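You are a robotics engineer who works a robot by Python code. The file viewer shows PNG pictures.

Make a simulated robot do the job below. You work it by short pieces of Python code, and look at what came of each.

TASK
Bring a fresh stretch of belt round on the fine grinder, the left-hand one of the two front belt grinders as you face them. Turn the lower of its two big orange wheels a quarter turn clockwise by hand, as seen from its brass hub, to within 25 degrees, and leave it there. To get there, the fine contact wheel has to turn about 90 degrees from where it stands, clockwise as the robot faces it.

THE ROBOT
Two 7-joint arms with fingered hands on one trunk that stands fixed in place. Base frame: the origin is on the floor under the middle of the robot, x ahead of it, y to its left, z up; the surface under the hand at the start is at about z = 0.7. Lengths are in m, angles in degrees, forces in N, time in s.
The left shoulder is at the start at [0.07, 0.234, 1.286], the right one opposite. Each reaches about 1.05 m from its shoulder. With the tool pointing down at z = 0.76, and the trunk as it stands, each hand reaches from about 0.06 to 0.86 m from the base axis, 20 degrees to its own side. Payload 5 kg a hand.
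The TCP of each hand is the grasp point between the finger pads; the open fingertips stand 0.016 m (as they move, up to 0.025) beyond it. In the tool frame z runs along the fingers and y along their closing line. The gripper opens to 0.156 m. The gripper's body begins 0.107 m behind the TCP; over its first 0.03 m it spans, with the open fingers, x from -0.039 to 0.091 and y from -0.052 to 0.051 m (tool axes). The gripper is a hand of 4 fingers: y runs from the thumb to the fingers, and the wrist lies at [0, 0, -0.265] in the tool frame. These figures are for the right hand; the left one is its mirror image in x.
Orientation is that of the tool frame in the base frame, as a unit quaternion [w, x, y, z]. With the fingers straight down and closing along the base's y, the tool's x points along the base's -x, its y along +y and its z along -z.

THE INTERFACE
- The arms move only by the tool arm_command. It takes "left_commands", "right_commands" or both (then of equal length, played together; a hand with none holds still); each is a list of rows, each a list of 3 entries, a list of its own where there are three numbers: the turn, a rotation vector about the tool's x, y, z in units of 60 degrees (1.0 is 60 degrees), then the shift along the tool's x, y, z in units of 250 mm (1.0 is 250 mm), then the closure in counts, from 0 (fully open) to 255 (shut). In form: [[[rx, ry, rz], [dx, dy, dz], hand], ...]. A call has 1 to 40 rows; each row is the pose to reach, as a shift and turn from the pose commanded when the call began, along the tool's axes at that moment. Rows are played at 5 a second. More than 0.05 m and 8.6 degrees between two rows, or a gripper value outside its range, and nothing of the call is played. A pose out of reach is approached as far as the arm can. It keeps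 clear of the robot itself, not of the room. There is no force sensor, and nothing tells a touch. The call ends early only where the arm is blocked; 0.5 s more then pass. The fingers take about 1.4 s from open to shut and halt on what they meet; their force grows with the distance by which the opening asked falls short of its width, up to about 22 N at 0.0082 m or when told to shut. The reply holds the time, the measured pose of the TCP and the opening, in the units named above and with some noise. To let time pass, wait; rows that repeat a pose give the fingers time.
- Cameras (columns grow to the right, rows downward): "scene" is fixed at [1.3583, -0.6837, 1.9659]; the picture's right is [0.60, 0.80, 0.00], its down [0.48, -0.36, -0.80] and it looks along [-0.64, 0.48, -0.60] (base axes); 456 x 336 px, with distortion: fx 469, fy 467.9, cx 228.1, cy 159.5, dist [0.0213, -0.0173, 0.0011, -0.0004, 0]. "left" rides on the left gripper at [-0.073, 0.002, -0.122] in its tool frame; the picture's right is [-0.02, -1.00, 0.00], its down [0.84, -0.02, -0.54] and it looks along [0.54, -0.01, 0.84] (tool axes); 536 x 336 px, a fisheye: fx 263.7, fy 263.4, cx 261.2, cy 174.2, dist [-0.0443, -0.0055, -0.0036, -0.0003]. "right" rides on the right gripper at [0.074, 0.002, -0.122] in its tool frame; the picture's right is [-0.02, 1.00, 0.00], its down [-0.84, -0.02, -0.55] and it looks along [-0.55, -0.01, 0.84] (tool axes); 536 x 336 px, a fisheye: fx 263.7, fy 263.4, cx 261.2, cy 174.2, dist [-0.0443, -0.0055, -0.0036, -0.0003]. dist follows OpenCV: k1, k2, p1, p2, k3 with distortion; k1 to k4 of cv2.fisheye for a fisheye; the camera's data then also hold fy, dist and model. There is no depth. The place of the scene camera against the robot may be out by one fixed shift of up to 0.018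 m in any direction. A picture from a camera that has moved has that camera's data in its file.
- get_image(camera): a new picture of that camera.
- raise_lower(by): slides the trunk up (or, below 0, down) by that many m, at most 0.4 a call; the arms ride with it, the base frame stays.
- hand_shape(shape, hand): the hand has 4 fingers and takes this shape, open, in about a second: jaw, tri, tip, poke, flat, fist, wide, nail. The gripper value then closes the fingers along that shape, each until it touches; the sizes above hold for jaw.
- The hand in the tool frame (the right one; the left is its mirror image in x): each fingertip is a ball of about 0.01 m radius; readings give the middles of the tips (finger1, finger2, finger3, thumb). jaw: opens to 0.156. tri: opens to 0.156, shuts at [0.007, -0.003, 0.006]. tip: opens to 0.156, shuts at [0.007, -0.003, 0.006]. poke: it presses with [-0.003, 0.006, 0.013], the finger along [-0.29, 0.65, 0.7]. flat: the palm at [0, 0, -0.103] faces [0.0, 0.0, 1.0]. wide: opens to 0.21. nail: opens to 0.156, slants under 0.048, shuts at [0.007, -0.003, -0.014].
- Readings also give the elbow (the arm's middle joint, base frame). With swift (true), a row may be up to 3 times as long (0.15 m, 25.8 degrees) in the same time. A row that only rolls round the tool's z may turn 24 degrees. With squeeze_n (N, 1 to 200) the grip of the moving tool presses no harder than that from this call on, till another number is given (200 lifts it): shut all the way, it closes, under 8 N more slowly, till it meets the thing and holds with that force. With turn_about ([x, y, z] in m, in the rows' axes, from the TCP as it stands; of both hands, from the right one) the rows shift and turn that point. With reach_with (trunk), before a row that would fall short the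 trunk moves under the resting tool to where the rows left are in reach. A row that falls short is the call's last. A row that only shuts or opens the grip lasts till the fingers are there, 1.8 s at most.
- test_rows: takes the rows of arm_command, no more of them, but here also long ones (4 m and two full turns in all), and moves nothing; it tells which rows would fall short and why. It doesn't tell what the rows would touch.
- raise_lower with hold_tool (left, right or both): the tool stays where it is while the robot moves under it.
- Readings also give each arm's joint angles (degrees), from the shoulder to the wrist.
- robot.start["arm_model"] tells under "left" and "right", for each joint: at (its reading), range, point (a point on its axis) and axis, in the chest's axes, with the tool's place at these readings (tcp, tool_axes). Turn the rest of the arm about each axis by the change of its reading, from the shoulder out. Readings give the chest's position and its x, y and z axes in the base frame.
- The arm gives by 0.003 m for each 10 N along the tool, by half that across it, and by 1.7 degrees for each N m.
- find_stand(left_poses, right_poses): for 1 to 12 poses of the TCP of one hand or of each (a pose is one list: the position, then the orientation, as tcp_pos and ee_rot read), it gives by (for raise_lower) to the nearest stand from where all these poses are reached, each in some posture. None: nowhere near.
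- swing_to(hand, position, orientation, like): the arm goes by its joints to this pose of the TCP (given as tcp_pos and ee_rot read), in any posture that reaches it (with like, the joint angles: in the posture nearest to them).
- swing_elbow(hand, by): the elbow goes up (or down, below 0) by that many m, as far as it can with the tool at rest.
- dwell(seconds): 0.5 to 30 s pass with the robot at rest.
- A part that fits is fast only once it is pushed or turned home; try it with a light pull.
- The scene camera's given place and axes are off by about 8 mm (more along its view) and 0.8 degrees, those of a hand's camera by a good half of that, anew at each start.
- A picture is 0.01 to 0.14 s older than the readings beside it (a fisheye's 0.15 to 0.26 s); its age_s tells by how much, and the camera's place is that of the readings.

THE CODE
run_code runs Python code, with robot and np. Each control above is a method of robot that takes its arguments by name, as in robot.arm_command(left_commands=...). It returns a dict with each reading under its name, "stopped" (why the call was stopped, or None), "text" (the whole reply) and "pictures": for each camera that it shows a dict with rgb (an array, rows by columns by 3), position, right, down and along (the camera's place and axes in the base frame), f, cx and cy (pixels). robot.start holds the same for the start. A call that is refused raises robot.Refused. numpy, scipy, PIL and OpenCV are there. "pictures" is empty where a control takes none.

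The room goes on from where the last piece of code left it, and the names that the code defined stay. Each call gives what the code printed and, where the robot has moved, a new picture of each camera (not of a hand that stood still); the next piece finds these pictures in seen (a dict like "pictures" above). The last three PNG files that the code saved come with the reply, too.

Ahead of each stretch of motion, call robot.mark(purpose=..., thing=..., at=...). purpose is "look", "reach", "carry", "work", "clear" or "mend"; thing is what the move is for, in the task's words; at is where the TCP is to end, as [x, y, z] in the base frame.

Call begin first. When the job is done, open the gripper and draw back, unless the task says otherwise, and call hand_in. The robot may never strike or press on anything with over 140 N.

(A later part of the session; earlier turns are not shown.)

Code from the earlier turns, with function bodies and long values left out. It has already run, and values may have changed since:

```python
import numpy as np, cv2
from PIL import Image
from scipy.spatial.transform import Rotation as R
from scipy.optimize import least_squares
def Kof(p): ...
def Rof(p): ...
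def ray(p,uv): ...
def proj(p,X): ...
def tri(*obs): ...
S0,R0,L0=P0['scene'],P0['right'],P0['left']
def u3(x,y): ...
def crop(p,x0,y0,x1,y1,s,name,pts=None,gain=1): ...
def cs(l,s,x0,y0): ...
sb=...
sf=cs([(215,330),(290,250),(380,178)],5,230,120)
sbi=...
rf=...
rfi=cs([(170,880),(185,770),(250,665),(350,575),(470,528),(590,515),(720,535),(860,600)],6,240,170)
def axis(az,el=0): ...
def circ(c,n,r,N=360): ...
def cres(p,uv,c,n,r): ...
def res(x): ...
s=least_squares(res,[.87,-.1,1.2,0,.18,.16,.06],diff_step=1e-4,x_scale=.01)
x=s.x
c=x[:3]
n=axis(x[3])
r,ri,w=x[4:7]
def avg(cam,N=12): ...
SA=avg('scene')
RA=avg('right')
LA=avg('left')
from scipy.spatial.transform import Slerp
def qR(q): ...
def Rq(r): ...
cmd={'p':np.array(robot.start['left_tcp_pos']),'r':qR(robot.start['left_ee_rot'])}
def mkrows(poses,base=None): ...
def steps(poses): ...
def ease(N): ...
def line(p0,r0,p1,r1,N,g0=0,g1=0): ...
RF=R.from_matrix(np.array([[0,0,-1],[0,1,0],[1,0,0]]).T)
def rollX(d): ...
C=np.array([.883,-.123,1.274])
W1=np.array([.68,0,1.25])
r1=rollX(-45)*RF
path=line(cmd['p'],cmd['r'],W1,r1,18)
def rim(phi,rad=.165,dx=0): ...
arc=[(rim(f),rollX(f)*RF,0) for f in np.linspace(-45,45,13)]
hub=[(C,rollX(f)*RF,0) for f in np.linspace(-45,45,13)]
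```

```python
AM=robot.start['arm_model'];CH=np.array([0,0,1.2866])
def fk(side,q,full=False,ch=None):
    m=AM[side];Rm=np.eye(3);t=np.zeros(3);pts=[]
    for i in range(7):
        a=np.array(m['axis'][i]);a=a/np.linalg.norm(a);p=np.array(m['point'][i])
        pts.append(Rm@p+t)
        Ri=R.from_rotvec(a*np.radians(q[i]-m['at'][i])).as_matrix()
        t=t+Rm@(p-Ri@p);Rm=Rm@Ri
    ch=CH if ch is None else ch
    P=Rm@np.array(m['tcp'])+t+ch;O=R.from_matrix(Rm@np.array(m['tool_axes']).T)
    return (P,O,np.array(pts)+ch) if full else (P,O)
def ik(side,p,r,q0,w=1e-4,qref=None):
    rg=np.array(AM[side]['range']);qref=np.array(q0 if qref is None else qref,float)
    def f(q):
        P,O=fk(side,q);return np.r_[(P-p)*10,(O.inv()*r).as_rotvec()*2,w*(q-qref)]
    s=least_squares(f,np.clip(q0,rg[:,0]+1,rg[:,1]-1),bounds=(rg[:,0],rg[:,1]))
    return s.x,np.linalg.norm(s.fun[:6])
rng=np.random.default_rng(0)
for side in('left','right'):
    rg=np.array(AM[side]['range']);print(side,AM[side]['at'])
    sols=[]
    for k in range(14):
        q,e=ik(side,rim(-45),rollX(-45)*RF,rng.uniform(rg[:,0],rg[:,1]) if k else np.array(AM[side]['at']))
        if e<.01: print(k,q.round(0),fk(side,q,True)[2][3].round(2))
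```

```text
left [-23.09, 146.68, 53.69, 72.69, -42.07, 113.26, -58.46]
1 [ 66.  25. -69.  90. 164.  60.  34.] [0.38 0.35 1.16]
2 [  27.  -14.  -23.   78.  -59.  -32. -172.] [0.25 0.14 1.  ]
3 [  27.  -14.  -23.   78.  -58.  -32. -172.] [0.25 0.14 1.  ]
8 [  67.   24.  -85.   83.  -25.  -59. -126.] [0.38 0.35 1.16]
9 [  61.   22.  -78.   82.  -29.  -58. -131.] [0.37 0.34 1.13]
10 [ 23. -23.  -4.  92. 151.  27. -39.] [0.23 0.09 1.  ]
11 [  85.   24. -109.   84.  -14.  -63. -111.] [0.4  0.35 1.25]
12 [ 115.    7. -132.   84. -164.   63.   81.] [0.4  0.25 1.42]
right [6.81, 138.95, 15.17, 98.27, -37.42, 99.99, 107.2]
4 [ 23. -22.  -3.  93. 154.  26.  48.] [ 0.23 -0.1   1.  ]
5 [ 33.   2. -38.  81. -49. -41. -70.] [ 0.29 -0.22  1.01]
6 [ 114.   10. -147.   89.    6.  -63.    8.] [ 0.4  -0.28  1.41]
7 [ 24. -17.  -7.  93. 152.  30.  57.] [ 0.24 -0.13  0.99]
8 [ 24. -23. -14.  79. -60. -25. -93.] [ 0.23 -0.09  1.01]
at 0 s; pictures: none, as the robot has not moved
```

```python
rg=np.array(AM['left']['range']);qs=np.array(AM['left']['at'])
def ik_el(p,r,psi,q0):
    wr=p-r.apply([0,0,.265]);sh=np.array([.07,.234,1.2866]);u=wr-sh;u/=np.linalg.norm(u)
    dn=np.array([0,0,-1.]);dn-=u*(dn@u);dn/=np.linalg.norm(dn);ou=np.cross(u,dn)
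    if ou[1]<0: ou=-ou
    nrm=-np.sin(np.radians(psi))*dn+np.cos(np.radians(psi))*ou; want=np.cos(np.radians(psi))*dn+np.sin(np.radians(psi))*ou
    def f(q):
        P,O,pts=fk('left',q,True);e=pts[3]-sh;e-=u*(e@u);e/=np.linalg.norm(e)
        return np.r_[(P-p)*10,(O.inv()*r).as_rotvec()*2,(e-want)*.5]
    s=least_squares(f,q0);return s.x,np.linalg.norm(s.fun)
def wrap(q): return (q+180)%360-180
for nm,pf in(('rim',lambda f:rim(f)),('hub',lambda f:C)):
  for off in(0,180):
    for psi in(20,50,80):
        print(nm,off,psi)
        for f in(-45,0,45):
            q,e=ik_el(pf(f),rollX(f+off)*RF,psi,np.array([55,10,-50,85,-40,-50,-140+off]))
            q2=q.copy();q2[4]+=180;q2[5]*=-1;q2[6]+=180
            print('   ',f,wrap(q).round(0),wrap(q2)[4:].round(0),round(e,3),fk('left',q,True)[2][3].round(2))
```

```text
rim 0 20
    -45 [  35.    2.  -40.   79.  -49.  -43. -158.] [131.  43.  22.] 0.0 [0.29 0.23 1.01]
    0 [ 41.   4. -35.  89. -32. -49. 140.] [148.  49. -40.] 0.0 [0.32 0.24 1.04]
    45 [ 55.  -4. -36.  84. -27. -58.  89.] [153.  58. -91.] 0.0 [0.37 0.19 1.11]
rim 0 50
    -45 [  51.   18.  -65.   81.  -35.  -54. -140.] [145.  54.  40.] 0.0 [0.35 0.31 1.08]
    0 [ 56.  22. -58.  91. -21. -56. 162.] [159.  56. -18.] 0.0 [0.36 0.34 1.12]
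    45 [ 69.  14. -58.  86. -12. -63. 109.] [168.  63. -71.] 0.0 [0.4  0.29 1.18]
rim 0 80
    -45 [  74.   25.  -94.   83.  -21.  -61. -121.] [159.  61.  59.] 0.0 [0.39 0.35 1.19]
    0 [  81.   33.  -89.   92.  -10.  -60. -176.] [170.  60.   4.] 0.0 [0.38 0.4  1.24]
    45 [ 90.  25. -85.  88.   2. -64. 130.] [-178.   64.  -50.] 0.0 [0.4  0.35 1.29]
rim 180 20
    -45 [ 35.   2. -40.  79. -49. -43.  22.] [ 131.   43. -158.] 0.0 [0.29 0.23 1.01]
    0 [ 41.   4. -35.  89. -32. -49. -40.] [148.  49. 140.] 0.0 [0.32 0.24 1.04]
    45 [ 55.  -4. -36.  84. -27. -58. -91.] [153.  58.  89.] 0.0 [0.37 0.19 1.11]
rim 180 50
    -45 [ 51.  18. -65.  81. -35. -54.  40.] [ 145.   54. -140.] 0.0 [0.35 0.31 1.08]
    0 [ 56.  22. -58.  91. -21. -56. -18.] [159.  56. 162.] 0.0 [0.36 0.34 1.12]
    45 [ 69.  14. -58.  86. -12. -63. -71.] [168.  63. 109.] 0.0 [0.4  0.29 1.18]
rim 180 80
    -45 [ 74.  25. -94.  83. -21. -61.  59.] [ 159.   61. -121.] 0.0 [0.39 0.35 1.19]
    0 [ 81.  33. -89.  92. -10. -60.   4.] [ 170.   60. -176.] 0.0 [0.38 0.4  1.24]
    45 [ 90.  25. -85.  88.   2. -64. -50.] [-178.   64.  130.] 0.0 [0.4  0.35 1.29]
hub 0 20
    -45 [  50.  -12.  -44.   69.  -45.  -53. -163.] [135.  53.  17.] 0.0 [0.34 0.14 1.08]
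    0 [ 50. -12. -44.  69. -45. -53. 152.] [135.  53. -28.] 0.0 [0.34 0.14 1.08]
    45 [ 50. -12. -44.  69. -45. -53. 107.] [135.  53. -73.] 0.0 [0.34 0.14 1.08]
hub 0 50
    -45 [  64.    2.  -67.   72.  -26.  -62. -147.] [154.  62.  33.] 0.0 [0.39 0.22 1.15]
    0 [ 64.   2. -67.  72. -26. -62. 168.] [154.  62. -12.] 0.0 [0.39 0.22 1.15]
    45 [ 64.   2. -67.  72. -26. -62. 123.] [154.  62. -57.] 0.0 [0.39 0.22 1.15]
hub 0 80
    -45 [  83.    9.  -92.   75.   -8.  -66. -130.] [172.  66.  50.] 0.0 [0.42 0.26 1.24]
    0 [  83.    9.  -92.   75.   -8.  -66. -175.] [172.  66.   5.] 0.0 [0.42 0.26 1.24]
    45 [ 83.   9. -92.  75.  -8. -66. 140.] [172.  66. -40.] 0.0 [0.42 0.26 1.24]
hub 180 20
    -45 [ 50. -12. -44.  69. -45. -53.  17.] [ 135.   53. -163.] 0.0 [0.34 0.14 1.08]
    0 [ 50. -12. -44.  69. -45. -53. -28.] [135.  53. 152.] 0.0 [0.34 0.14 1.08]
    45 [ 50. -12. -44.  69. -45. -53. -73.] [135.  53. 107.] 0.0 [0.34 0.14 1.08]
hub 180 50
    -45 [ 64.   2. -67.  72. -26. -62.  33.] [ 154.   62. -147.] 0.0 [0.39 0.22 1.15]
    0 [ 64.   2. -67.  72. -26. -62. -12.] [154.  62. 168.] 0.0 [0.39 0.22 1.15]
    45 [ 64.   2. -67.  72. -26. -62. -57.] [154.  62. 123.] 0.0 [0.39 0.22 1.15]
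hub 180 80
    -45 [ 83.   9. -92.  75.  -8. -66.  50.] [ 172.   66. -130.] 0.0 [0.42 0.26 1.24]
    0 [ 83.   9. -92.  75.  -8. -66.   5.] [ 172.   66. -175.] 0.0 [0.42 0.26 1.24]
    45 [ 83.   9. -92.  75.  -8. -66. -40.] [172.  66. 140.] 0.0 [0.42 0.26 1.24]
at 0 s; pictures: none, as the robot has not moved
```

```python
def RG(f): return rollX(f+180)*RF
for W in([.70,0,1.20],[.70,0.03,1.22],[.74,0.0,1.18]):
  for psi in(40,60):
    q,e=ik_el(np.array(W),RG(-45),psi,np.array([55,10,-50,85,-40,-50,40]))
    print(W,psi,q.round(0),round(e,3))
W1=np.array([.72,0.0,1.18])
q1,e=ik_el(W1,RG(-45),55,np.array([55,10,-50,85,-40,-50,40]));print(q1.round(0))
for s_ in np.linspace(0,1,11):
    q=qs+(q1-qs)*s_;P,O,pts=fk('left',q,True)
    a=np.array(cmd['p']);d=(W1-a)/np.linalg.norm(W1-a);dev=np.linalg.norm((P-a)-d*np.clip((P-a)@d,0,np.linalg.norm(W1-a)))
    print(round(s_,1),P.round(2),O.apply([0,0,1]).round(2),'elb',pts[3].round(2),'wr',pts[5].round(2),round(dev,2))
```

```text
[0.7, 0, 1.2] 40 [ 34.  23. -59. 116. -40. -70.  24.] 0.0
[0.7, 0, 1.2] 60 [ 52.  33. -76. 117. -30. -78.  38.] 0.0
[0.7, 0.03, 1.22] 40 [ 32.  26. -55. 119. -36. -69.  21.] 0.0
[0.7, 0.03, 1.22] 60 [ 51.  37. -72. 121. -28. -76.  36.] 0.0
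[0.74, 0.0, 1.18] 40 [ 35.  22. -58. 109. -40. -65.  27.] 0.0
[0.74, 0.0, 1.18] 60 [ 52.  32. -75. 110. -31. -73.  41.] 0.0
[ 46.  31. -71. 113. -34. -73.  37.]
0.0 [0.51 0.17 1.49] [ 0. -0. -1.] elb [0.21 0.4  1.56] wr [0.51 0.17 1.75] 0.0
0.1 [0.58 0.25 1.48] [ 0.25 -0.22 -0.94] elb [0.17 0.47 1.53] wr [0.51 0.31 1.73] 0.11
0.2 [0.64 0.33 1.46] [ 0.5  -0.37 -0.79] elb [0.13 0.52 1.49] wr [0.51 0.43 1.67] 0.21
0.3 [0.69 0.41 1.42] [ 0.7  -0.42 -0.57] elb [0.11 0.56 1.42] wr [0.5  0.52 1.58] 0.31
0.4 [0.73 0.46 1.37] [ 0.85 -0.4  -0.35] elb [0.1  0.58 1.35] wr [0.51 0.57 1.47] 0.38
0.5 [0.77 0.47 1.31] [ 0.93 -0.32 -0.16] elb [0.1  0.58 1.28] wr [0.52 0.56 1.36] 0.41
0.6 [0.8  0.44 1.25] [ 0.98 -0.21 -0.02] elb [0.13 0.57 1.21] wr [0.54 0.5  1.26] 0.41
0.7 [0.82 0.36 1.21] [ 0.99 -0.11  0.04] elb [0.16 0.55 1.15] wr [0.56 0.39 1.19] 0.36
0.8 [0.82 0.25 1.18] [ 1.   -0.04  0.06] elb [0.21 0.5  1.11] wr [0.56 0.26 1.16] 0.27
0.9 [0.79 0.12 1.17] [ 1.   -0.    0.03] elb [0.26 0.45 1.08] wr [0.52 0.12 1.16] 0.14
1.0 [0.72 0.   1.18] [ 1. -0. -0.] elb [0.31 0.39 1.08] wr [ 0.46 -0.    1.18] 0.0
at 0 s; pictures: none, as the robot has not moved
```

```python
W1=np.array([.66,0.10,1.20])
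q1,e=ik_el(W1,RG(-45),55,np.array([55,10,-50,85,-40,-50,40]));print(q1.round(0),e)
robot.mark(purpose='reach',thing='lower orange wheel of the fine grinder',at=W1.tolist())
try:
    o=robot.swing_to(hand='left',position=W1.tolist(),orientation=[float(v) for v in Rq(RG(-45))],like=q1.round(1).tolist())
    print(o['text']);cmd={'p':W1.copy(),'r':RG(-45)}
except robot.Refused as ex: print('refused',ex)
```

```text
[ 32.  47. -59. 131. -34. -70.  33.] 7.251834161245721e-09
time_s: 7.4
left_tcp_pos: [0.6601, 0.0995, 1.2007]
left_ee_rot: [0.272, 0.653, 0.271, 0.653]
left_finger_gap: 0.156
left_shape: jaw
left_fingertips: [[-0.0221, 0.0876, 0.0059], [0.0224, 0.088, 0.0064], [0.0218, -0.0882, 0.0058], [-0.0225, -0.0877, 0.007]]
left_joint angles: [90.7, 55.9, -115.3, 132.7, -20.4, -80.0, 63.7]
left_elbow: [0.2924, 0.5094, 1.278]
right_tcp_pos: [0.45, -0.2893, 1.3937]
right_ee_rot: [-0.001, 0.001, 1.0, 0.0]
right_finger_gap: 0.1559
right_shape: jaw
right_fingertips: [[0.0221, 0.087, 0.006], [-0.0223, 0.0866, 0.0056], [-0.0221, -0.0864, 0.0061], [0.022, -0.0871, 0.0058]]
right_joint angles: [6.8, 138.7, 15.1, 98.7, -37.6, 99.7, 107.3]
right_elbow: [0.0685, -0.4608, 1.5604]
trunk travel left (down, up): [-0.671, 0.269]
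chest position: [0.0005, -0.0005, 1.2903]
chest axes: [[1.0, 0.0, -0.0004], [0.0, 1.0, 0.0001], [0.0004, -0.0001, 1.0]]
at 7 s; pictures: scene, left
```

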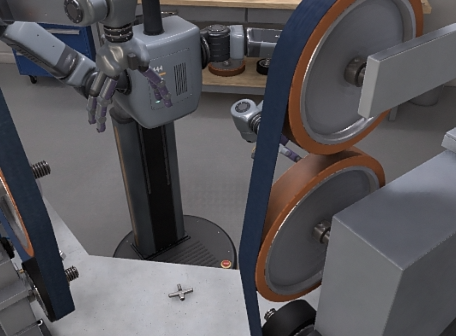

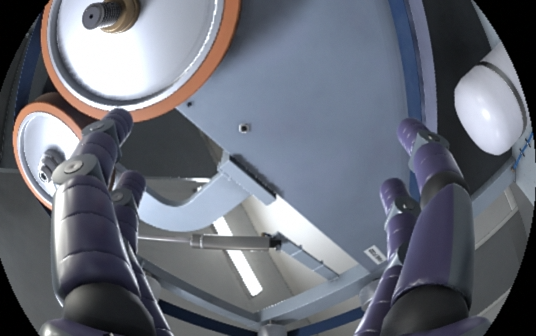

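```python
L1=avg('left');S1=avg('scene')
print({k:v for k,v in L1.items() if k!='rgb'})
crop(L1,0,0,280,230,5,'a.png',pts=[(proj(L1,circ(c,n,r)),(0,255,0)),(proj(L1,circ(c,n,ri)),(0,255,0)),(proj(L1,circ(c+n*w,n,r)),(255,0,0)),(proj(L1,c+np.outer(np.linspace(-.1,.1,21),n)),(0,255,255))])
crop(L1,0,0,536,336,3,'b.png')
```

```text
{'position': array([0.5386, 0.0462, 1.1503]), 'right': array([ 3.000e-04,  6.879e-01, -7.258e-01]), 'down': array([-0.5433,  0.6095,  0.5773]), 'along': array([0.8395, 0.3942, 0.3739]), 'f': 263.7, 'cx': 261.2, 'cy': 174.2, 'fy': 263.4, 'dist': array([-0.0443, -0.0055, -0.0036, -0.0003]), 'model': 'fisheye', 'age_s': 0.199}
at 7 s; pictures: a.png, b.png
```

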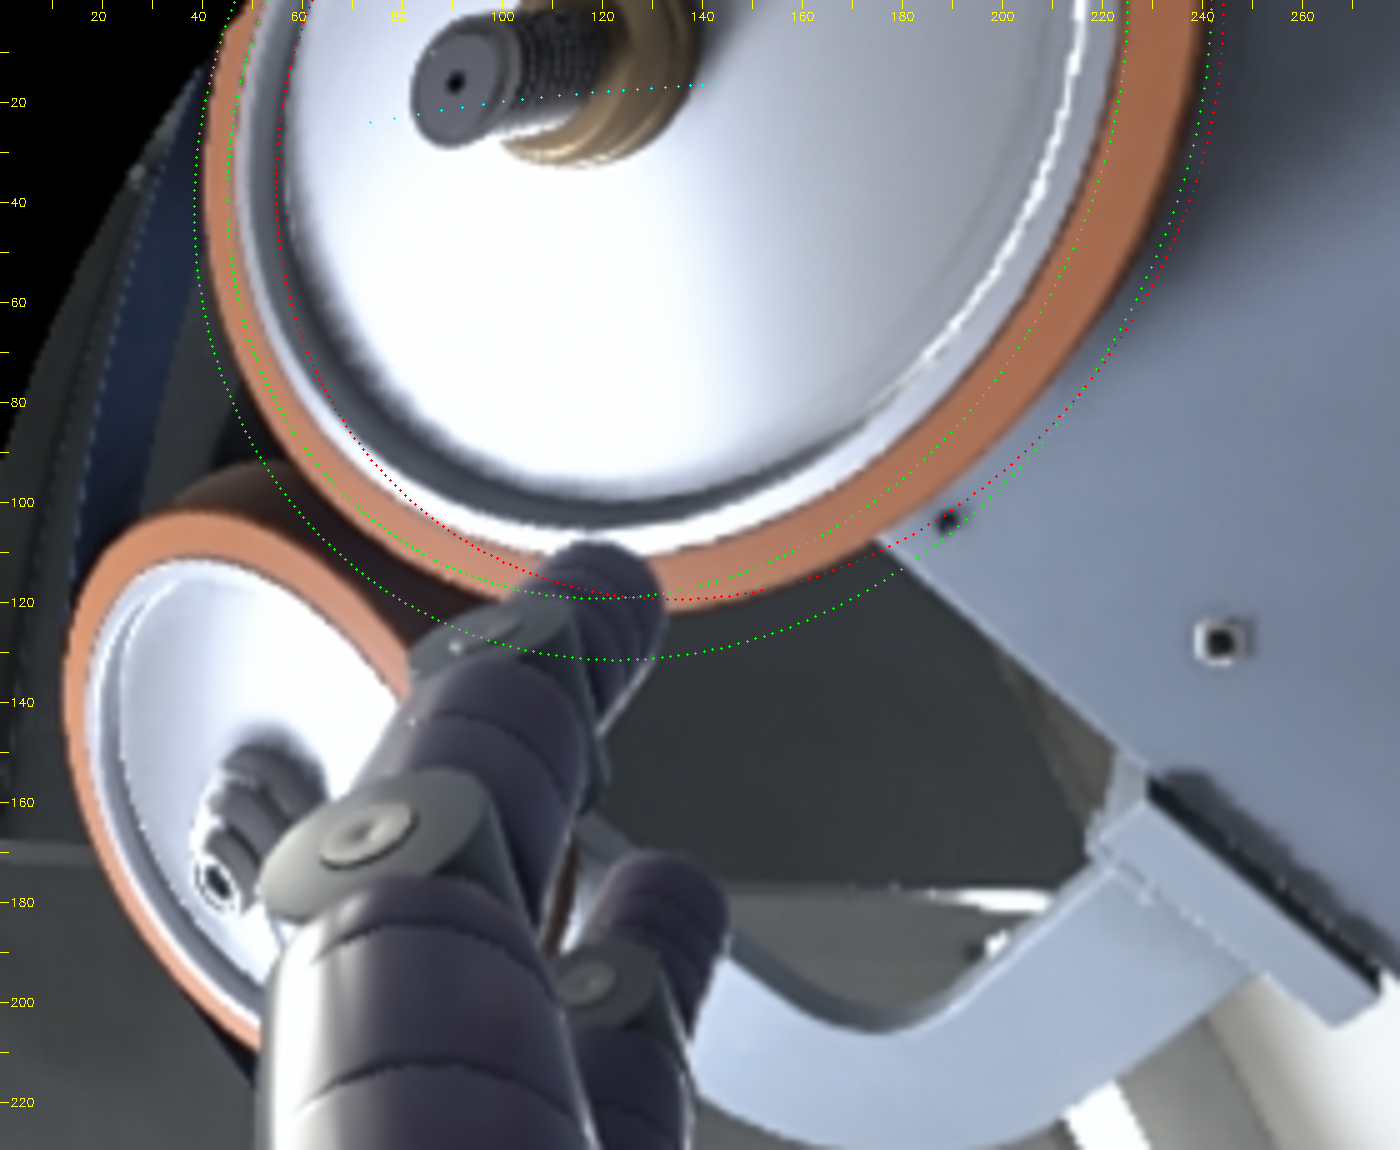

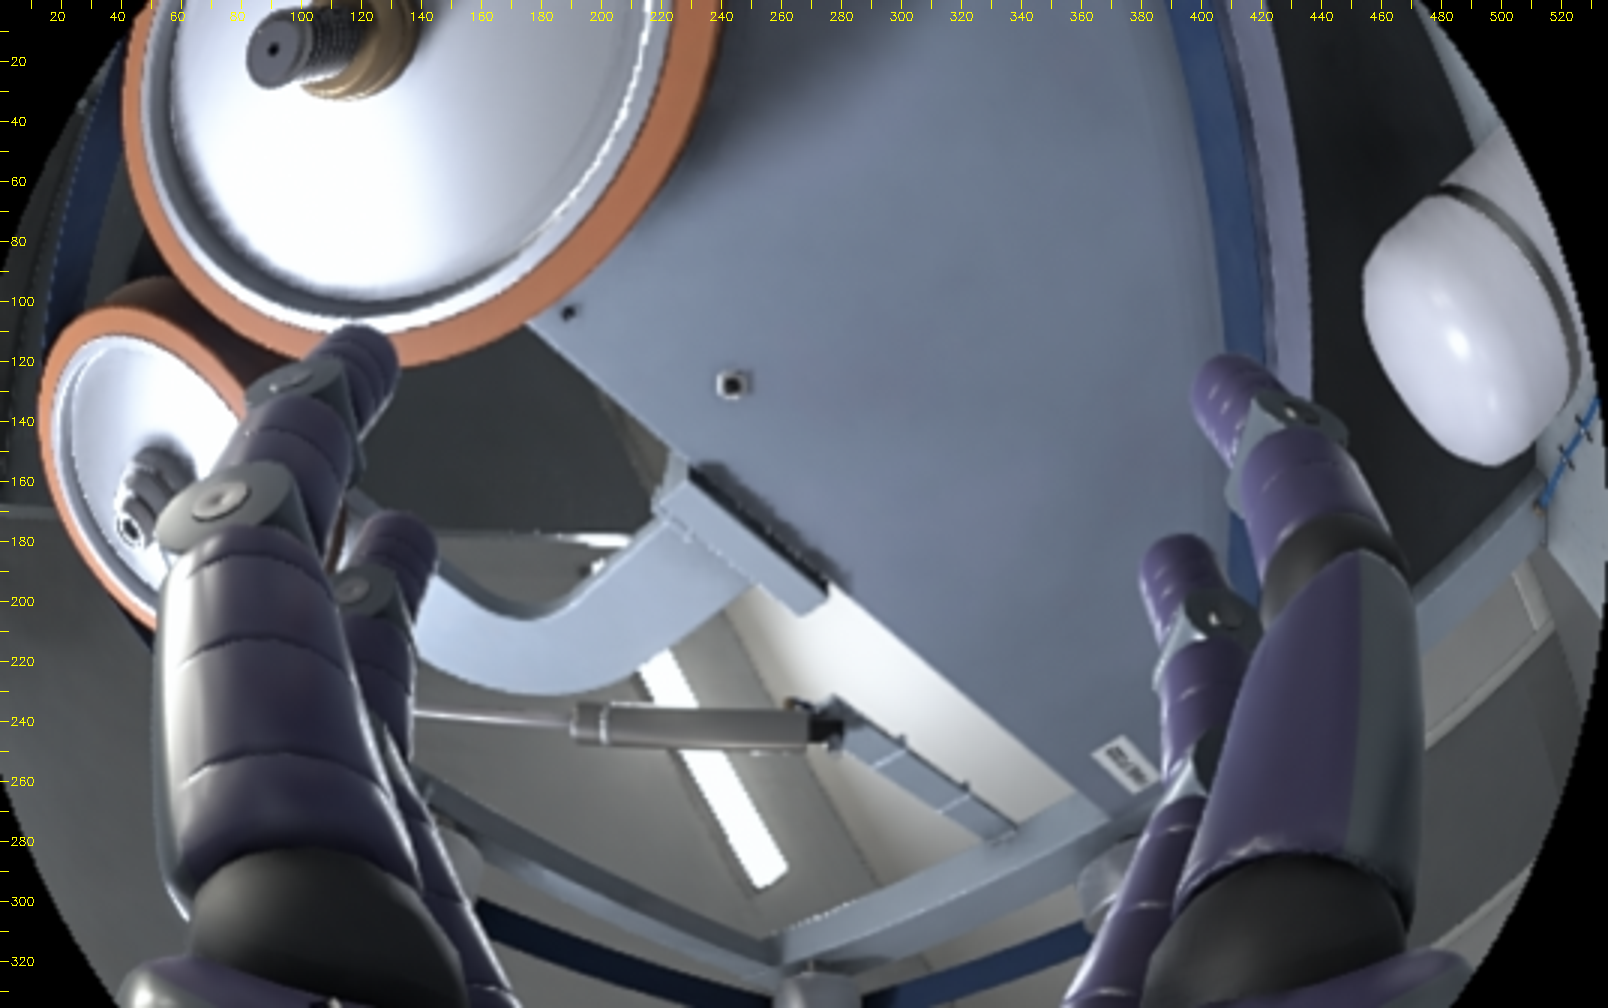

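```python
from scipy.ndimage import map_coordinates
def snap(p,uv,cen,sign,half=3.5):
    # sub-pixel orange edge along the local normal; sign +1: orange inside, -1: orange outside
    im=p['rgb'].astype(float);O=im[...,0]-im[...,2]
    out=[]
    from scipy.ndimage import gaussian_filter
    gy,gx=np.gradient(gaussian_filter(O,1.2))
    for u in uv:
        g=-sign*np.array([map_coordinates(gx,[[u[1]],[u[0]]],order=1)[0],map_coordinates(gy,[[u[1]],[u[0]]],order=1)[0]])
        d=g/np.linalg.norm(g)
        if d@(u-cen)<0: d=(u-cen)/np.linalg.norm(u-cen)
        t=np.linspace(-half,half,57);q=u+np.outer(t,d)
        v=map_coordinates(O,[q[:,1],q[:,0]],order=3,mode='nearest');dv=-sign*np.gradient(v)
        wv=np.clip(dv-.4*dv.max(),0,None);out.append(u+d*(wv@t)/wv.sum())
    return np.array(out)
l1o=cs([(222,30),(205,130),(207,250),(235,365),(290,455),(360,530),(450,585),(700,612),(800,580),(880,535),(980,450),(1070,350),(1140,230),(1185,110),(1200,20)],5,0,0)
l1i=cs([(250,30),(235,140),(243,260),(280,370),(350,465),(440,528),(510,550),(680,550),(780,512),(880,450),(970,360),(1050,245),(1100,130),(1119,20)],5,0,0)
cenL=np.array([125,15.])
l1o=snap(L1,l1o,cenL,1);l1i=snap(L1,l1i,cenL,-1)
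rf2=snap(RA,rf,np.array([340,318.]),1,2.5);rfi2=snap(RA,rfi,np.array([340,318.]),-1,2.5)
sbi2=snap(SA,sbi,np.array([320,228.]),-1,2)
def adj(p,d):
    q=dict(p);M=Rof(p);q['position']=p['position']+M@d[:3];M=M@R.from_rotvec(d[3:6]).as_matrix()
    q['right'],q['down'],q['along']=M.T;return q
def toolcam(p,o,side): return np.array(o[side+'_tcp_pos']),qR(o[side+'_ee_rot'])
crop(LA,90,95,160,200,8,'a.png',pts=[(proj(LA,np.array(robot.start['left_tcp_pos'])+qR(robot.start['left_ee_rot']).apply(robot.start['left_fingertips'])),(255,255,0))],gain=1.5)
ptobs=[ # name -> [(cam, pic, uv)]
 [('s',SA,u3(542,880)),('r',RA,u3(833,183)),('l',LA,u3(1129,177))],
 [('s',SA,u3(228,815)),('r',RA,u3(483,143)),('l',LA,u3(1390,340))],
 [('r',RA,cs([(672,748)],6,240,170)[0]),('l',L1,cs([(456,83)],5,0,0)[0])],
]
edges=[('s',SA,sb,'bo'),('s',SA,sf,'fo'),('s',SA,sbi2,'bi'),('r',RA,rf2,'fo'),('r',RA,rfi2,'fi'),('l',L1,l1o,'fo'),('l',L1,l1i,'fi')]
tips=[('r',RA,cs([(672,748)],6,240,170)[0]),('l',L1,cs([(456,83)],5,0,0)[0])]
def unpack(x): return x[:3],axis(x[3]),x[4],x[5],x[6],x[7],{'s':x[8:14],'r':x[14:20],'l':x[20:26]},x[26:].reshape(-1,3)
def res2(x):
    c,n,r,ri,w,tl,D,X=unpack(x);o=[]
    for k,p,uv,t in edges:
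        o.append(cres(adj(p,D[k]),uv,c+n*w*(t[0]=='b'),n,r if t[1]=='o' else ri)/(1. if k=='s' else .6))
    for k,p,uv in tips: o.append((proj(adj(p,D[k]),c-n*tl)-uv)/.5)
    for Xi,ob in zip(X,ptobs[:2]):
        for k,p,uv in ob: o.append((proj(adj(p,D[k]),Xi)-uv)/1.2)
    o.append(D['s']/np.r_[[.012]*3,[.012]*3]);o.append(D['r']/np.r_[[.004]*3,[.008]*3]);o.append(D['l']/np.r_[[.004]*3,[.008]*3])
    return np.concatenate(o)
x0=np.r_[x[:7],.08,np.zeros(18),.499,-.24,.714,.414,-.512,.943]
def solve(f,x0):
    def jac(x):
        f0=f(x);return np.array([(f(x+1e-5*e)-f0)/1e-5 for e in np.eye(len(x))]).T
    s=least_squares(f,x0,jac=jac,x_scale=.01,loss='soft_l1');s.sd=np.sqrt(np.diag(np.linalg.inv(s.jac.T@s.jac)));return s
s2=solve(res2,x0)
np.set_printoptions(suppress=True,linewidth=160)
print(s2.x[:8].round(4),s2.sd[:8].round(4));print(s2.x[8:26].reshape(3,6).round(4));print(s2.fun.round(1))
```

```text
[ 0.886  -0.1297  1.2726 -0.031   0.1794  0.1594  0.0491  0.0685] [0.005  0.0031 0.0035 0.006  0.0015 0.0013 0.0017 0.0018]
[[-0.0077 -0.0028 -0.0032 -0.0072  0.0012  0.0093]
 [-0.0011  0.0038  0.0016 -0.0034 -0.0008  0.0006]
 [-0.      0.0022 -0.0005 -0.0045 -0.0064 -0.0051]]
[ 0.4  1.   0.2 -0.5 -0.7 -0.7 -0.8 -0.6  0.1  0.1  0.8  0.8  0.8  0.2 -0.3  0.   0.7  0.6 -0.5  0.   0.6 -0.7 -0.2  0.5  0.8  0.7  0.5 -0.3 -0.7 -0.6 -0.6
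 -0.7 -0.8 -0.8 -0.3 -0.2 -0.1  0.5  0.4  0.3  0.2  0.3  0.4  2.6 -0.7  0.4  0.1  0.1 -0.4 -0.5 -0.5 -0.6 -1.3 -0.5  0.5  0.3  0.6  0.4  0.3  0.3 -0.1  0.
  0.6  0.3  0.1 -0.7 -0.2 -0.7 -0.2 -0.2 -0.2 -0.  -0.6 -0.6 -0.3 -0.3 -0.2  0.2  0.4  0.3  0.3  0.3 -0.4  0.3 -0.3 -0.3  0.3  0.2  0.1 -0.1  0.3  0.3 -0.6
 -0.4  0.   0.3 -0.8 -0.4 -0.6 -0.2 -0.3 -0.6  0.1  0.8 -0.3  0.9  0.4 -0.4 -0.1  0.1 -0.   0.5 -0.1 -0.6 -0.8 -0.6]
at 7 s; pictures: a.png
```

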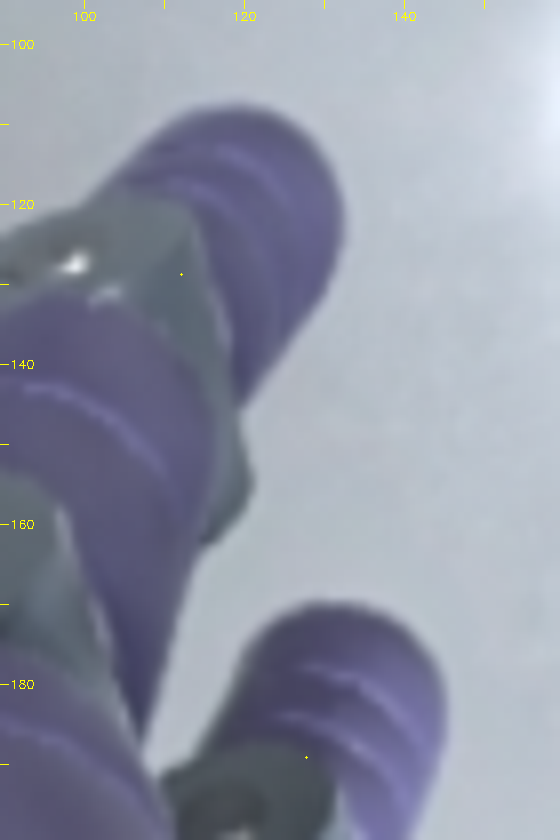

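```python
c,n,r,ri,w,tl,D,X=unpack(s2.x)
L1a=adj(L1,D['l']);RAa=adj(RA,D['r']);SAa=adj(SA,D['s'])
def onplane(p,uv,d=0):
    v=ray(p,uv);t=((c+n*d-p['position'])@n)/(v@n);return p['position']+t*v
def radial(p,uv,d=0):
    X=onplane(p,uv,d)-c-n*d;return np.linalg.norm(X),np.degrees(np.arctan2(X[2],X[1]))
# brightness profile along the radius (as if on the face plane) at several angles
import matplotlib;matplotlib.use('Agg');import matplotlib.pyplot as plt
ey=np.cross([0,0,1],n);ez=np.array([0,0,1.])
def wp(rad,phi,d=0): return c+n*d+rad*(np.cos(np.radians(phi))*ey+np.sin(np.radians(phi))*ez)
def polar(p,d=0,r0=.11,r1=.19,nr=240):
    rr=np.linspace(r1,r0,nr);ph=np.radians(np.arange(-180,180,.25))
    X=c+n*d+rr[:,None,None]*(np.cos(ph)[None,:,None]*ey+np.sin(ph)[None,:,None]*ez)
    uv=np.nan_to_num(proj(p,X.reshape(-1,3)),nan=-9).reshape(nr,len(ph),2).astype(np.float32)
    return cv2.remap(p['rgb'].astype(np.float32),uv[...,0],uv[...,1],cv2.INTER_CUBIC)
fig,ax=plt.subplots(3,1,figsize=(15,11))
for a,p,d,g in zip(ax,(L1a,RAa,SAa),(0,0,w),(1,1.3,1.6)):
    a.imshow(np.clip(polar(p,d)*g/255,0,1),extent=(-180,180,.11,.19),aspect='auto')
plt.tight_layout();plt.savefig('a.png',dpi=100)
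for p,d in((L1a,0),(RAa,0),(SAa,w)):
    for f in(-135,-90,-45,0,45,90,135,180):
        v=wp(.15,f,d)-p['position'];e=np.cos(np.radians(f))*ey+np.sin(np.radians(f))*ez
        print(f,round((v@e)/abs(v@n),2),end=' | ')
    print()
for uv in cs([(64,680),(90,560),(200,510),(330,575),(400,675),(100,850),(250,1040)],5,0,0): print(onplane(L1a,uv).round(3),np.round(radial(L1a,uv),3))
for uv in cs([(1175,50),(1215,300),(1225,500)],3,0,0): print('belt',onplane(L1a,uv,.05).round(3))
```

```text
Traceback (most recent call last):
  File "code12", line 9, in <module>
    import matplotlib;matplotlib.use('Agg');import matplotlib.pyplot as plt
    ^^^^^^^^^^^^^^^^^
ModuleNotFoundError: No module named 'matplotlib'
at 7 s; pictures: none, as the robot has not moved
```

```python
ey=np.cross([0,0,1],n);ez=np.array([0,0,1.])
def wp(rad,phi,d=0): return c+n*d+rad*(np.cos(np.radians(phi))*ey+np.sin(np.radians(phi))*ez)
def polar(p,d=0,r0=.11,r1=.19,nr=320):
    rr=np.linspace(r1,r0,nr);ph=np.radians(np.arange(-180,180,.25))
    X=c+n*d+rr[:,None,None]*(np.cos(ph)[None,:,None]*ey+np.sin(ph)[None,:,None]*ez)
    uv=np.nan_to_num(proj(p,X.reshape(-1,3)),nan=-9).reshape(nr,len(ph),2).astype(np.float32)
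    return cv2.remap(p['rgb'].astype(np.float32),uv[...,0],uv[...,1],cv2.INTER_CUBIC)
def deco(a,r0=.11,r1=.19):
    a=np.ascontiguousarray(np.clip(a,0,255).astype(np.uint8));H=a.shape[0]
    for f in range(-180,180,45):
        X=(f+180)*4;cv2.putText(a,str(f),(X+2,12),0,.45,(255,255,0),1)
        for rr in np.arange(np.ceil(r0*100),r1*100)/100:
            Y=int((r1-rr)/(r1-r0)*H);cv2.line(a,(X,Y),(X+8,Y),(0,255,0),1);cv2.putText(a,'%d'%round(rr*1000),(X+9,Y+4),0,.35,(0,255,0),1)
    return a
Image.fromarray(np.vstack([deco(polar(p,d)*g) for p,d,g in zip((L1a,RAa,SAa),(0,0,w),(1,1.3,1.6))])).save('a.png')
for p,d in((L1a,0),(RAa,0),(SAa,w)):
    for f in(-135,-90,-45,0,45,90,135,180):
        v=wp(.15,f,d)-p['position'];e=np.cos(np.radians(f))*ey+np.sin(np.radians(f))*ez
        print(f,round((v@e)/abs(v@n),2),end=' | ')
    print()
for uv in cs([(64,680),(90,560),(200,510),(330,575),(400,675),(100,850),(250,1040)],5,0,0): print(onplane(L1a,uv).round(3),np.round(radial(L1a,uv),3))
for uv in cs([(1175,50),(1215,300),(1225,500)],3,0,0): print('belt',onplane(L1a,uv,.05).round(3))
```

```text
-135 0.51 | -90 0.08 | -45 -0.15 | 0 -0.05 | 45 0.33 | 90 0.77 | 135 1.0 | 180 0.89 | 
-135 0.39 | -90 0.78 | -45 0.89 | 0 0.65 | 45 0.2 | 90 -0.18 | 135 -0.29 | 180 -0.05 | 
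-135 0.59 | -90 1.94 | -45 2.36 | 0 1.59 | 45 0.1 | 90 -1.25 | 135 -1.67 | 180 -0.91 | 
[ 0.882 -0.255  1.651] [  0.398 108.367]
[ 0.882 -0.254  1.574] [  0.326 112.393]
[ 0.884 -0.193  1.501] [  0.237 105.387]
[ 0.886 -0.118  1.477] [ 0.205 86.661]
[ 0.888 -0.071  1.49 ] [ 0.225 74.93 ]
[ 0.884 -0.206  1.734] [ 0.467 99.364]
[ 0.888 -0.078  1.767] [ 0.497 84.02 ]
belt [0.945 0.161 0.975]
belt [0.949 0.3   1.041]
belt [0.954 0.438 1.103]
at 7 s; pictures: a.png
```

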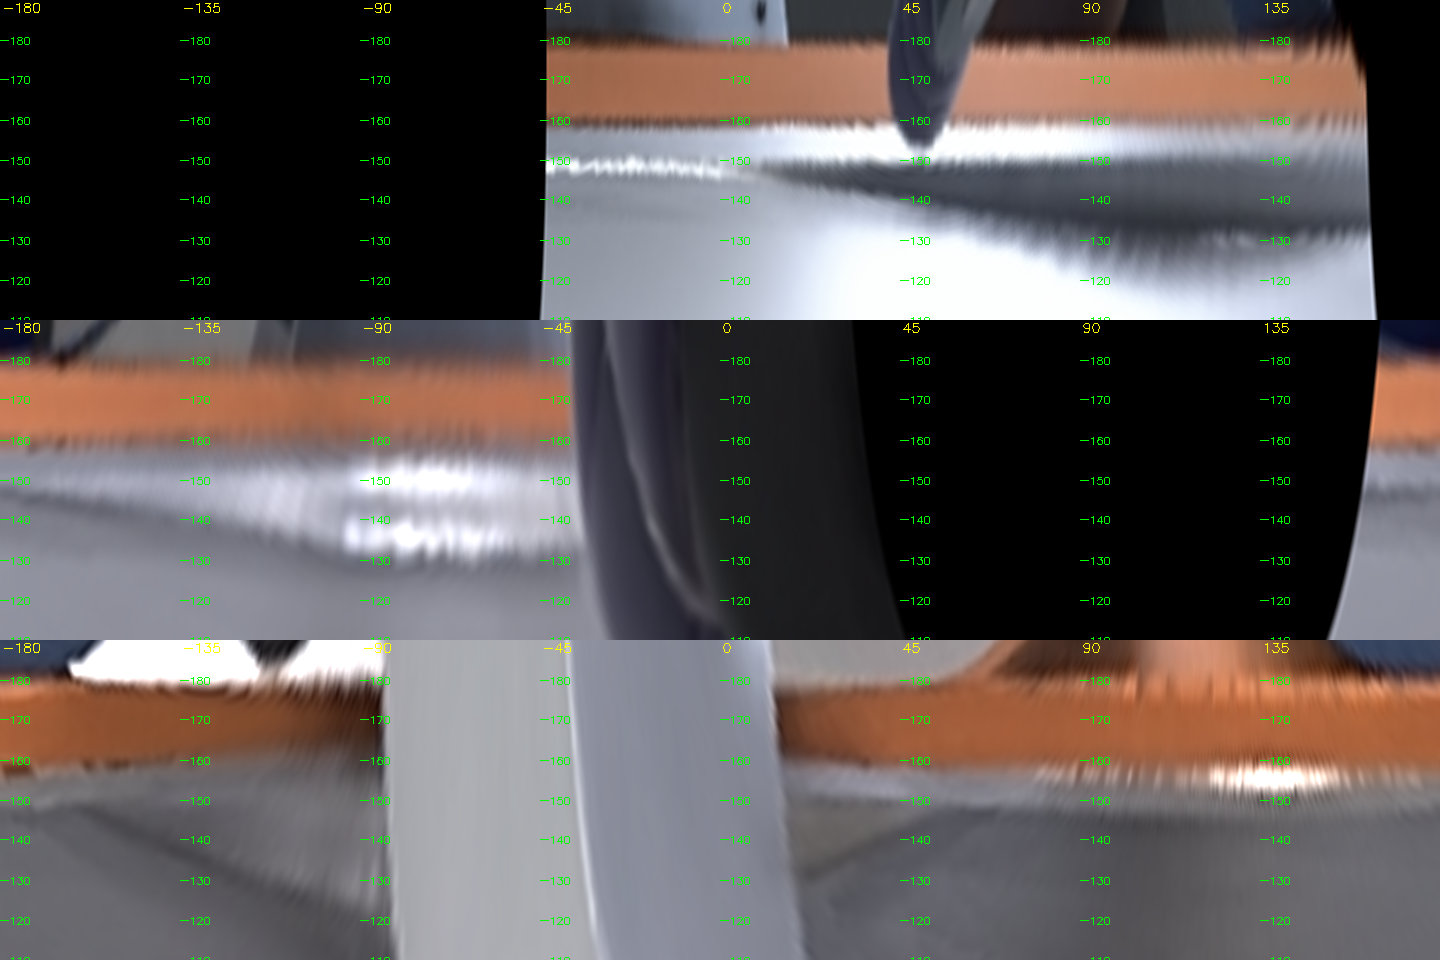

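```python
def gpose(phi,rad=.162,depth=0,tilt=10,back=0):
    f=np.radians(phi);t=np.radians(tilt);er=np.cos(f)*ey+np.sin(f)*ez
    z=np.cos(t)*n-np.sin(t)*er;y=-(np.cos(t)*er+np.sin(t)*n);x_=np.cross(y,z)
    return wp(rad,phi,depth)-z*back,R.from_matrix(np.array([x_,y,z]).T)
PH0=-50
pS,rS=gpose(PH0,back=.075)
path=line(cmd['p'],cmd['r'],pS,rS,10,0,150)
print(pS,steps(path))
arc=[(*gpose(f),150) for f in np.linspace(PH0,PH0+90,19)]
print(robot.test_rows(left_commands=mkrows(path+arc))['text'])
```

```text
[ 0.81568035 -0.01496385  1.13848946] (np.float64(0.02750160268894746), np.float64(1.6704232740711806))
every row is in reach
left fingertips at the last pose, as now bent (base frame): [[0.879, -0.058, 1.303], [0.878, -0.087, 1.337], [0.913, 0.045, 1.449], [0.914, 0.073, 1.415]]
at 7 s; pictures: scene
```

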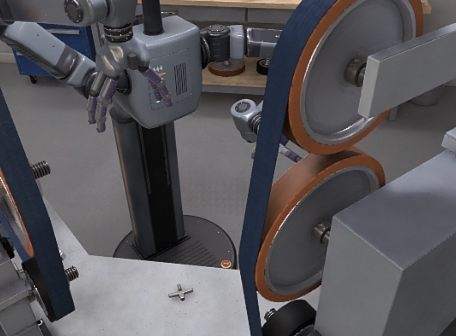

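```python
def play(path,**kw):
    global cmd
    o=robot.arm_command(left_commands=mkrows(path),**kw);cmd={'p':np.array(path[-1][0]),'r':path[-1][1]}
    print('stopped',o['stopped'],'t',o['time_s'])
    for k in('left_tcp_pos','left_finger_gap','left_fingertips','left_joint angles','left_elbow','chest position'): print(k,o[k])
    print('err mm',((np.array(o['left_tcp_pos'])-cmd['p'])*1000).round(1),'deg',np.degrees((qR(o['left_ee_rot'])*cmd['r'].inv()).as_rotvec()).round(1))
    return o
robot.mark(purpose='reach',thing='rim of the lower orange wheel',at=pS.tolist())
o2=play(path)
L2=avg('left');S2=avg('scene');L2a=adj(L2,D['l'])
crop(L2,0,0,536,336,3,'a.png',pts=[(proj(L2a,circ(c,n,r)),(0,255,0)),(proj(L2a,circ(c,n,ri)),(0,255,0)),(proj(L2a,circ(c,n,.148)),(0,0,255)),(proj(L2a,circ(c+n*w,n,r)),(255,0,0)),(proj(L2a,c-n*tl),(0,255,255))])
```

```text
stopped None t 9.9
left_tcp_pos [0.8169, -0.0147, 1.1388]
left_finger_gap 0.0649
left_fingertips [[-0.0221, 0.0387, 0.0057], [0.022, 0.0388, 0.0059], [0.0225, -0.0388, 0.0059], [-0.0218, -0.0443, 0.0074]]
left_joint angles [84.7, 30.6, -114.6, 93.5, -30.3, -65.7, 83.8]
left_elbow [0.3845, 0.3853, 1.241]
chest position [0.0005, 0.0009, 1.2831]
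err mm [1.2 0.3 0.3] deg [-0.  -0.3  0.3]
at 10 s; pictures: scene, left, a.png
```

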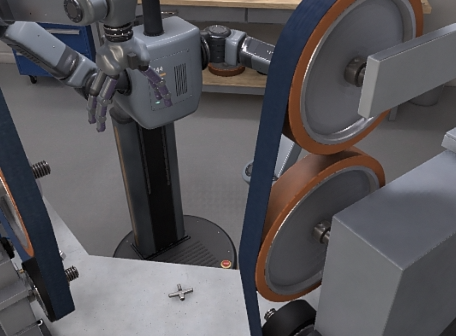

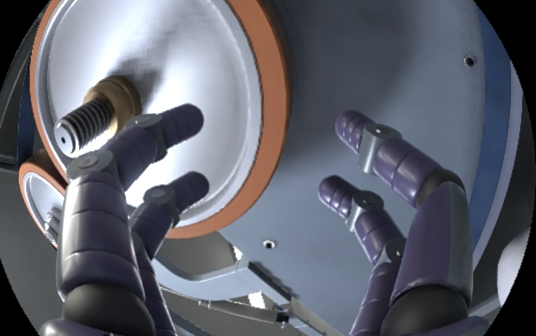

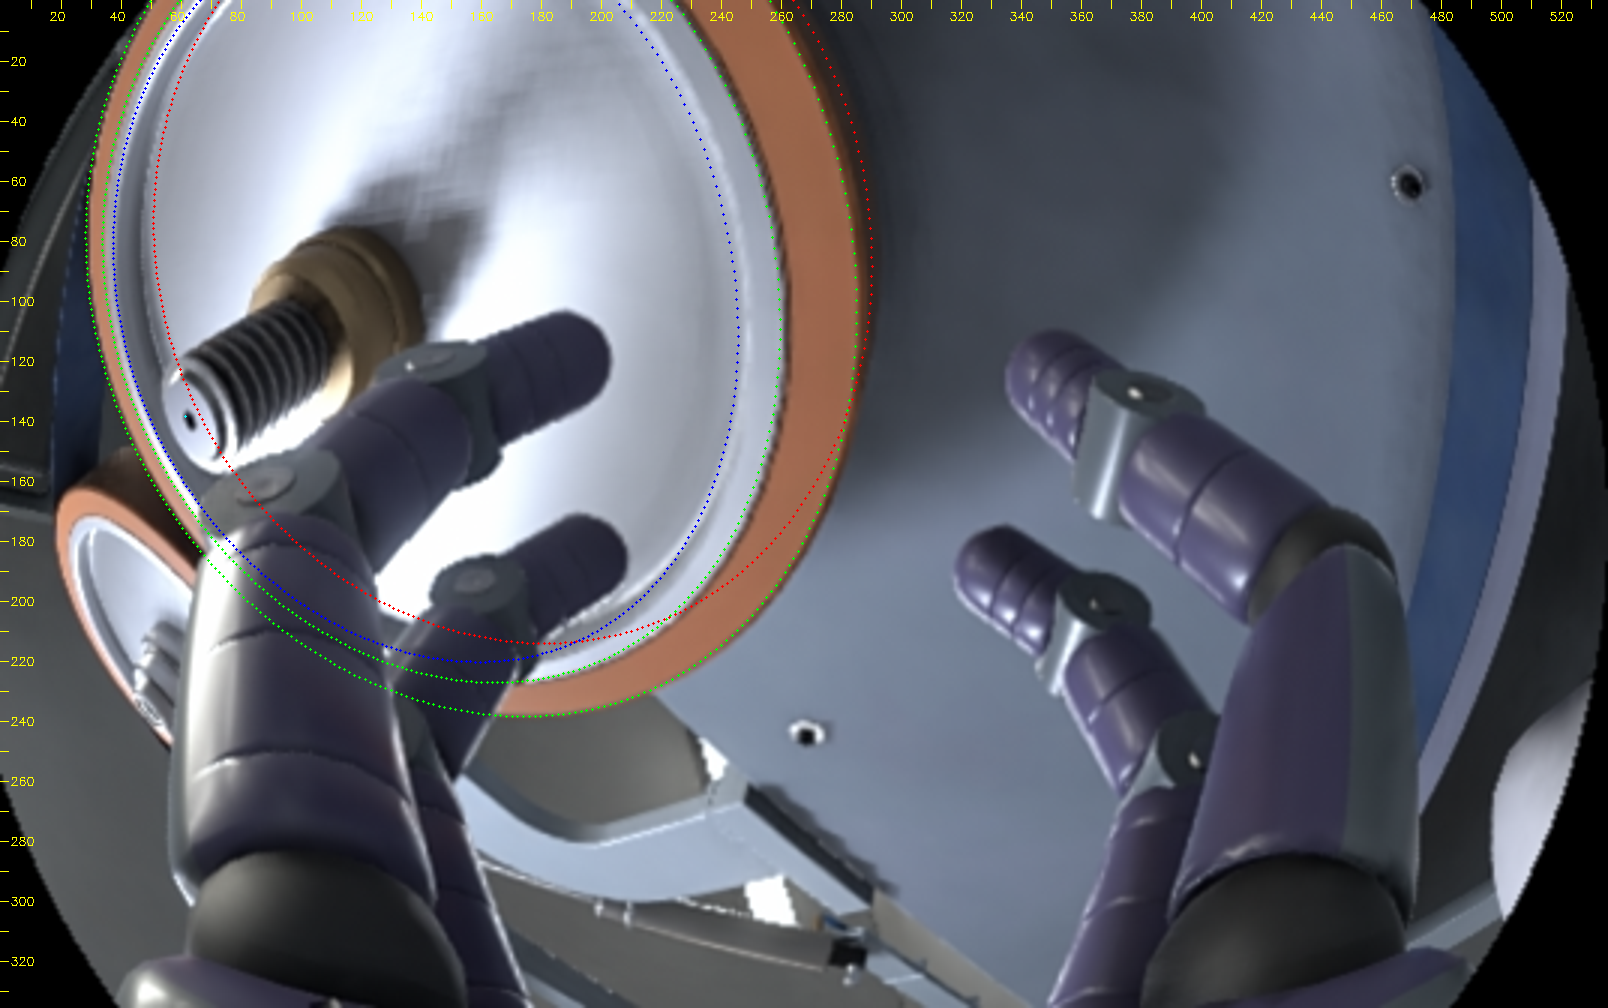

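```python
def auto(p,pa,rad,phis,sign,half=3):
    uv=np.array([proj(pa,wp(rad,f)) for f in phis]);return snap(p,uv,proj(pa,c),sign,half)
ph=[-75,-65,-55,-45,-30,-15,0,15,30,45,150,165,180,195,210]
okp=lambda rad:[f for f in ph if 6<proj(L2a,wp(rad,f))[1]]
l2o=auto(L2,L2a,r,okp(r),1);l2i=auto(L2,L2a,ri,okp(ri),-1,4)
edges+= [('l',L2,l2o,'fo'),('l',L2,l2i,'fi')]
tips+=[('l',L2,cs([(190,420)],3,0,0)[0])]
s3=solve(res2,s2.x)
print(s3.x[:8].round(4),s3.sd[:8].round(4));print(s3.x[8:26].reshape(3,6).round(4));print(s3.fun.round(1))
c,n,r,ri,w,tl,D,X=unpack(s3.x);ey=np.cross([0,0,1],n)
L2a=adj(L2,D['l'])
tp=np.array(o2['left_tcp_pos'])+qR(o2['left_ee_rot']).apply(o2['left_fingertips'])
print(proj(L2a,tp).round(1),proj(L2,tp).round(1))
print('bolt',tri((adj(L1,D['l']),u3(732,385)),(L2a,u3(807,735))))
crop(L2,150,90,380,220,6,'a.png',pts=[(proj(L2a,circ(c,n,r)),(0,255,0)),(proj(L2a,circ(c,n,ri)),(0,255,0)),(proj(L2a,tp),(0,255,255))],gain=1.4)
```

```text
[ 0.8881 -0.1318  1.2704 -0.0287  0.1787  0.1591  0.0489  0.0688] [0.0037 0.0025 0.003  0.0041 0.0008 0.0008 0.0016 0.0007]
[[-0.0051  0.0001 -0.0016 -0.0078 -0.0012  0.0109]
 [-0.0015  0.0049  0.004  -0.003  -0.0032  0.0006]
 [-0.0018 -0.0029 -0.0015 -0.0105 -0.0053 -0.0006]]
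[ 0.5  1.1  0.2 -0.5 -0.8 -0.8 -0.8 -0.4  0.2  0.2  0.8  0.8  0.8  0.1 -0.3  0.1  0.8  0.7 -0.4  0.1  0.7 -0.8 -0.3  0.3  0.6  0.6  0.6 -0.4 -0.8 -0.7 -0.8
 -0.8 -0.8 -0.8 -0.5 -0.4 -0.3  0.3  0.1  0.1 -0.   0.1  0.3  2.4 -0.9  0.6  0.3  0.2 -0.3 -0.4 -0.5 -0.6 -1.3 -0.4  0.5  0.2  0.4  0.2 -0.1 -0.  -0.3 -0.1
  0.5  0.3  0.1 -0.7 -0.2 -0.8 -0.1 -0.1 -0.1 -0.  -0.6 -0.6 -0.2 -0.1  0.1  0.6  0.9  0.8  0.8  0.7  0.4  0.3  0.3 -0.4 -0.3 -0.2  0.   0.1  3.1  3.   0.2
  0.5  0.6 -0.1  0.1 -0.2 -0.1 -0.1 -0.7 -0.8 -0.8  3.  -0.8 -0.2 -0.2 -0.4 -1.  -0.1 -0.3  0.4  0.1 -0.1  0.3  0.   0.  -0.5  0.5 -0.3 -0.7 -0.6 -0.1  0.1
 -0.7 -1.1 -0.4  0.  -0.1 -0.7 -0.1  0.9 -0.4  1.2  1.  -0.4 -0.4  0.1 -0.4 -0.7 -0.4 -1.3 -0.7 -0.1]
[[194.3 127.2]
 [201.9 192.7]
 [326.1 195.8]
 [346.8 130.6]] [[189.2 124.2]
 [197.1 190.9]
 [322.6 194. ]
 [343.  127.4]]
bolt (array([0.9779, 0.1572, 1.3049]), [array([ 0.2, -0. ]), array([-0.2, -0. ])])
at 10 s; pictures: a.png
```

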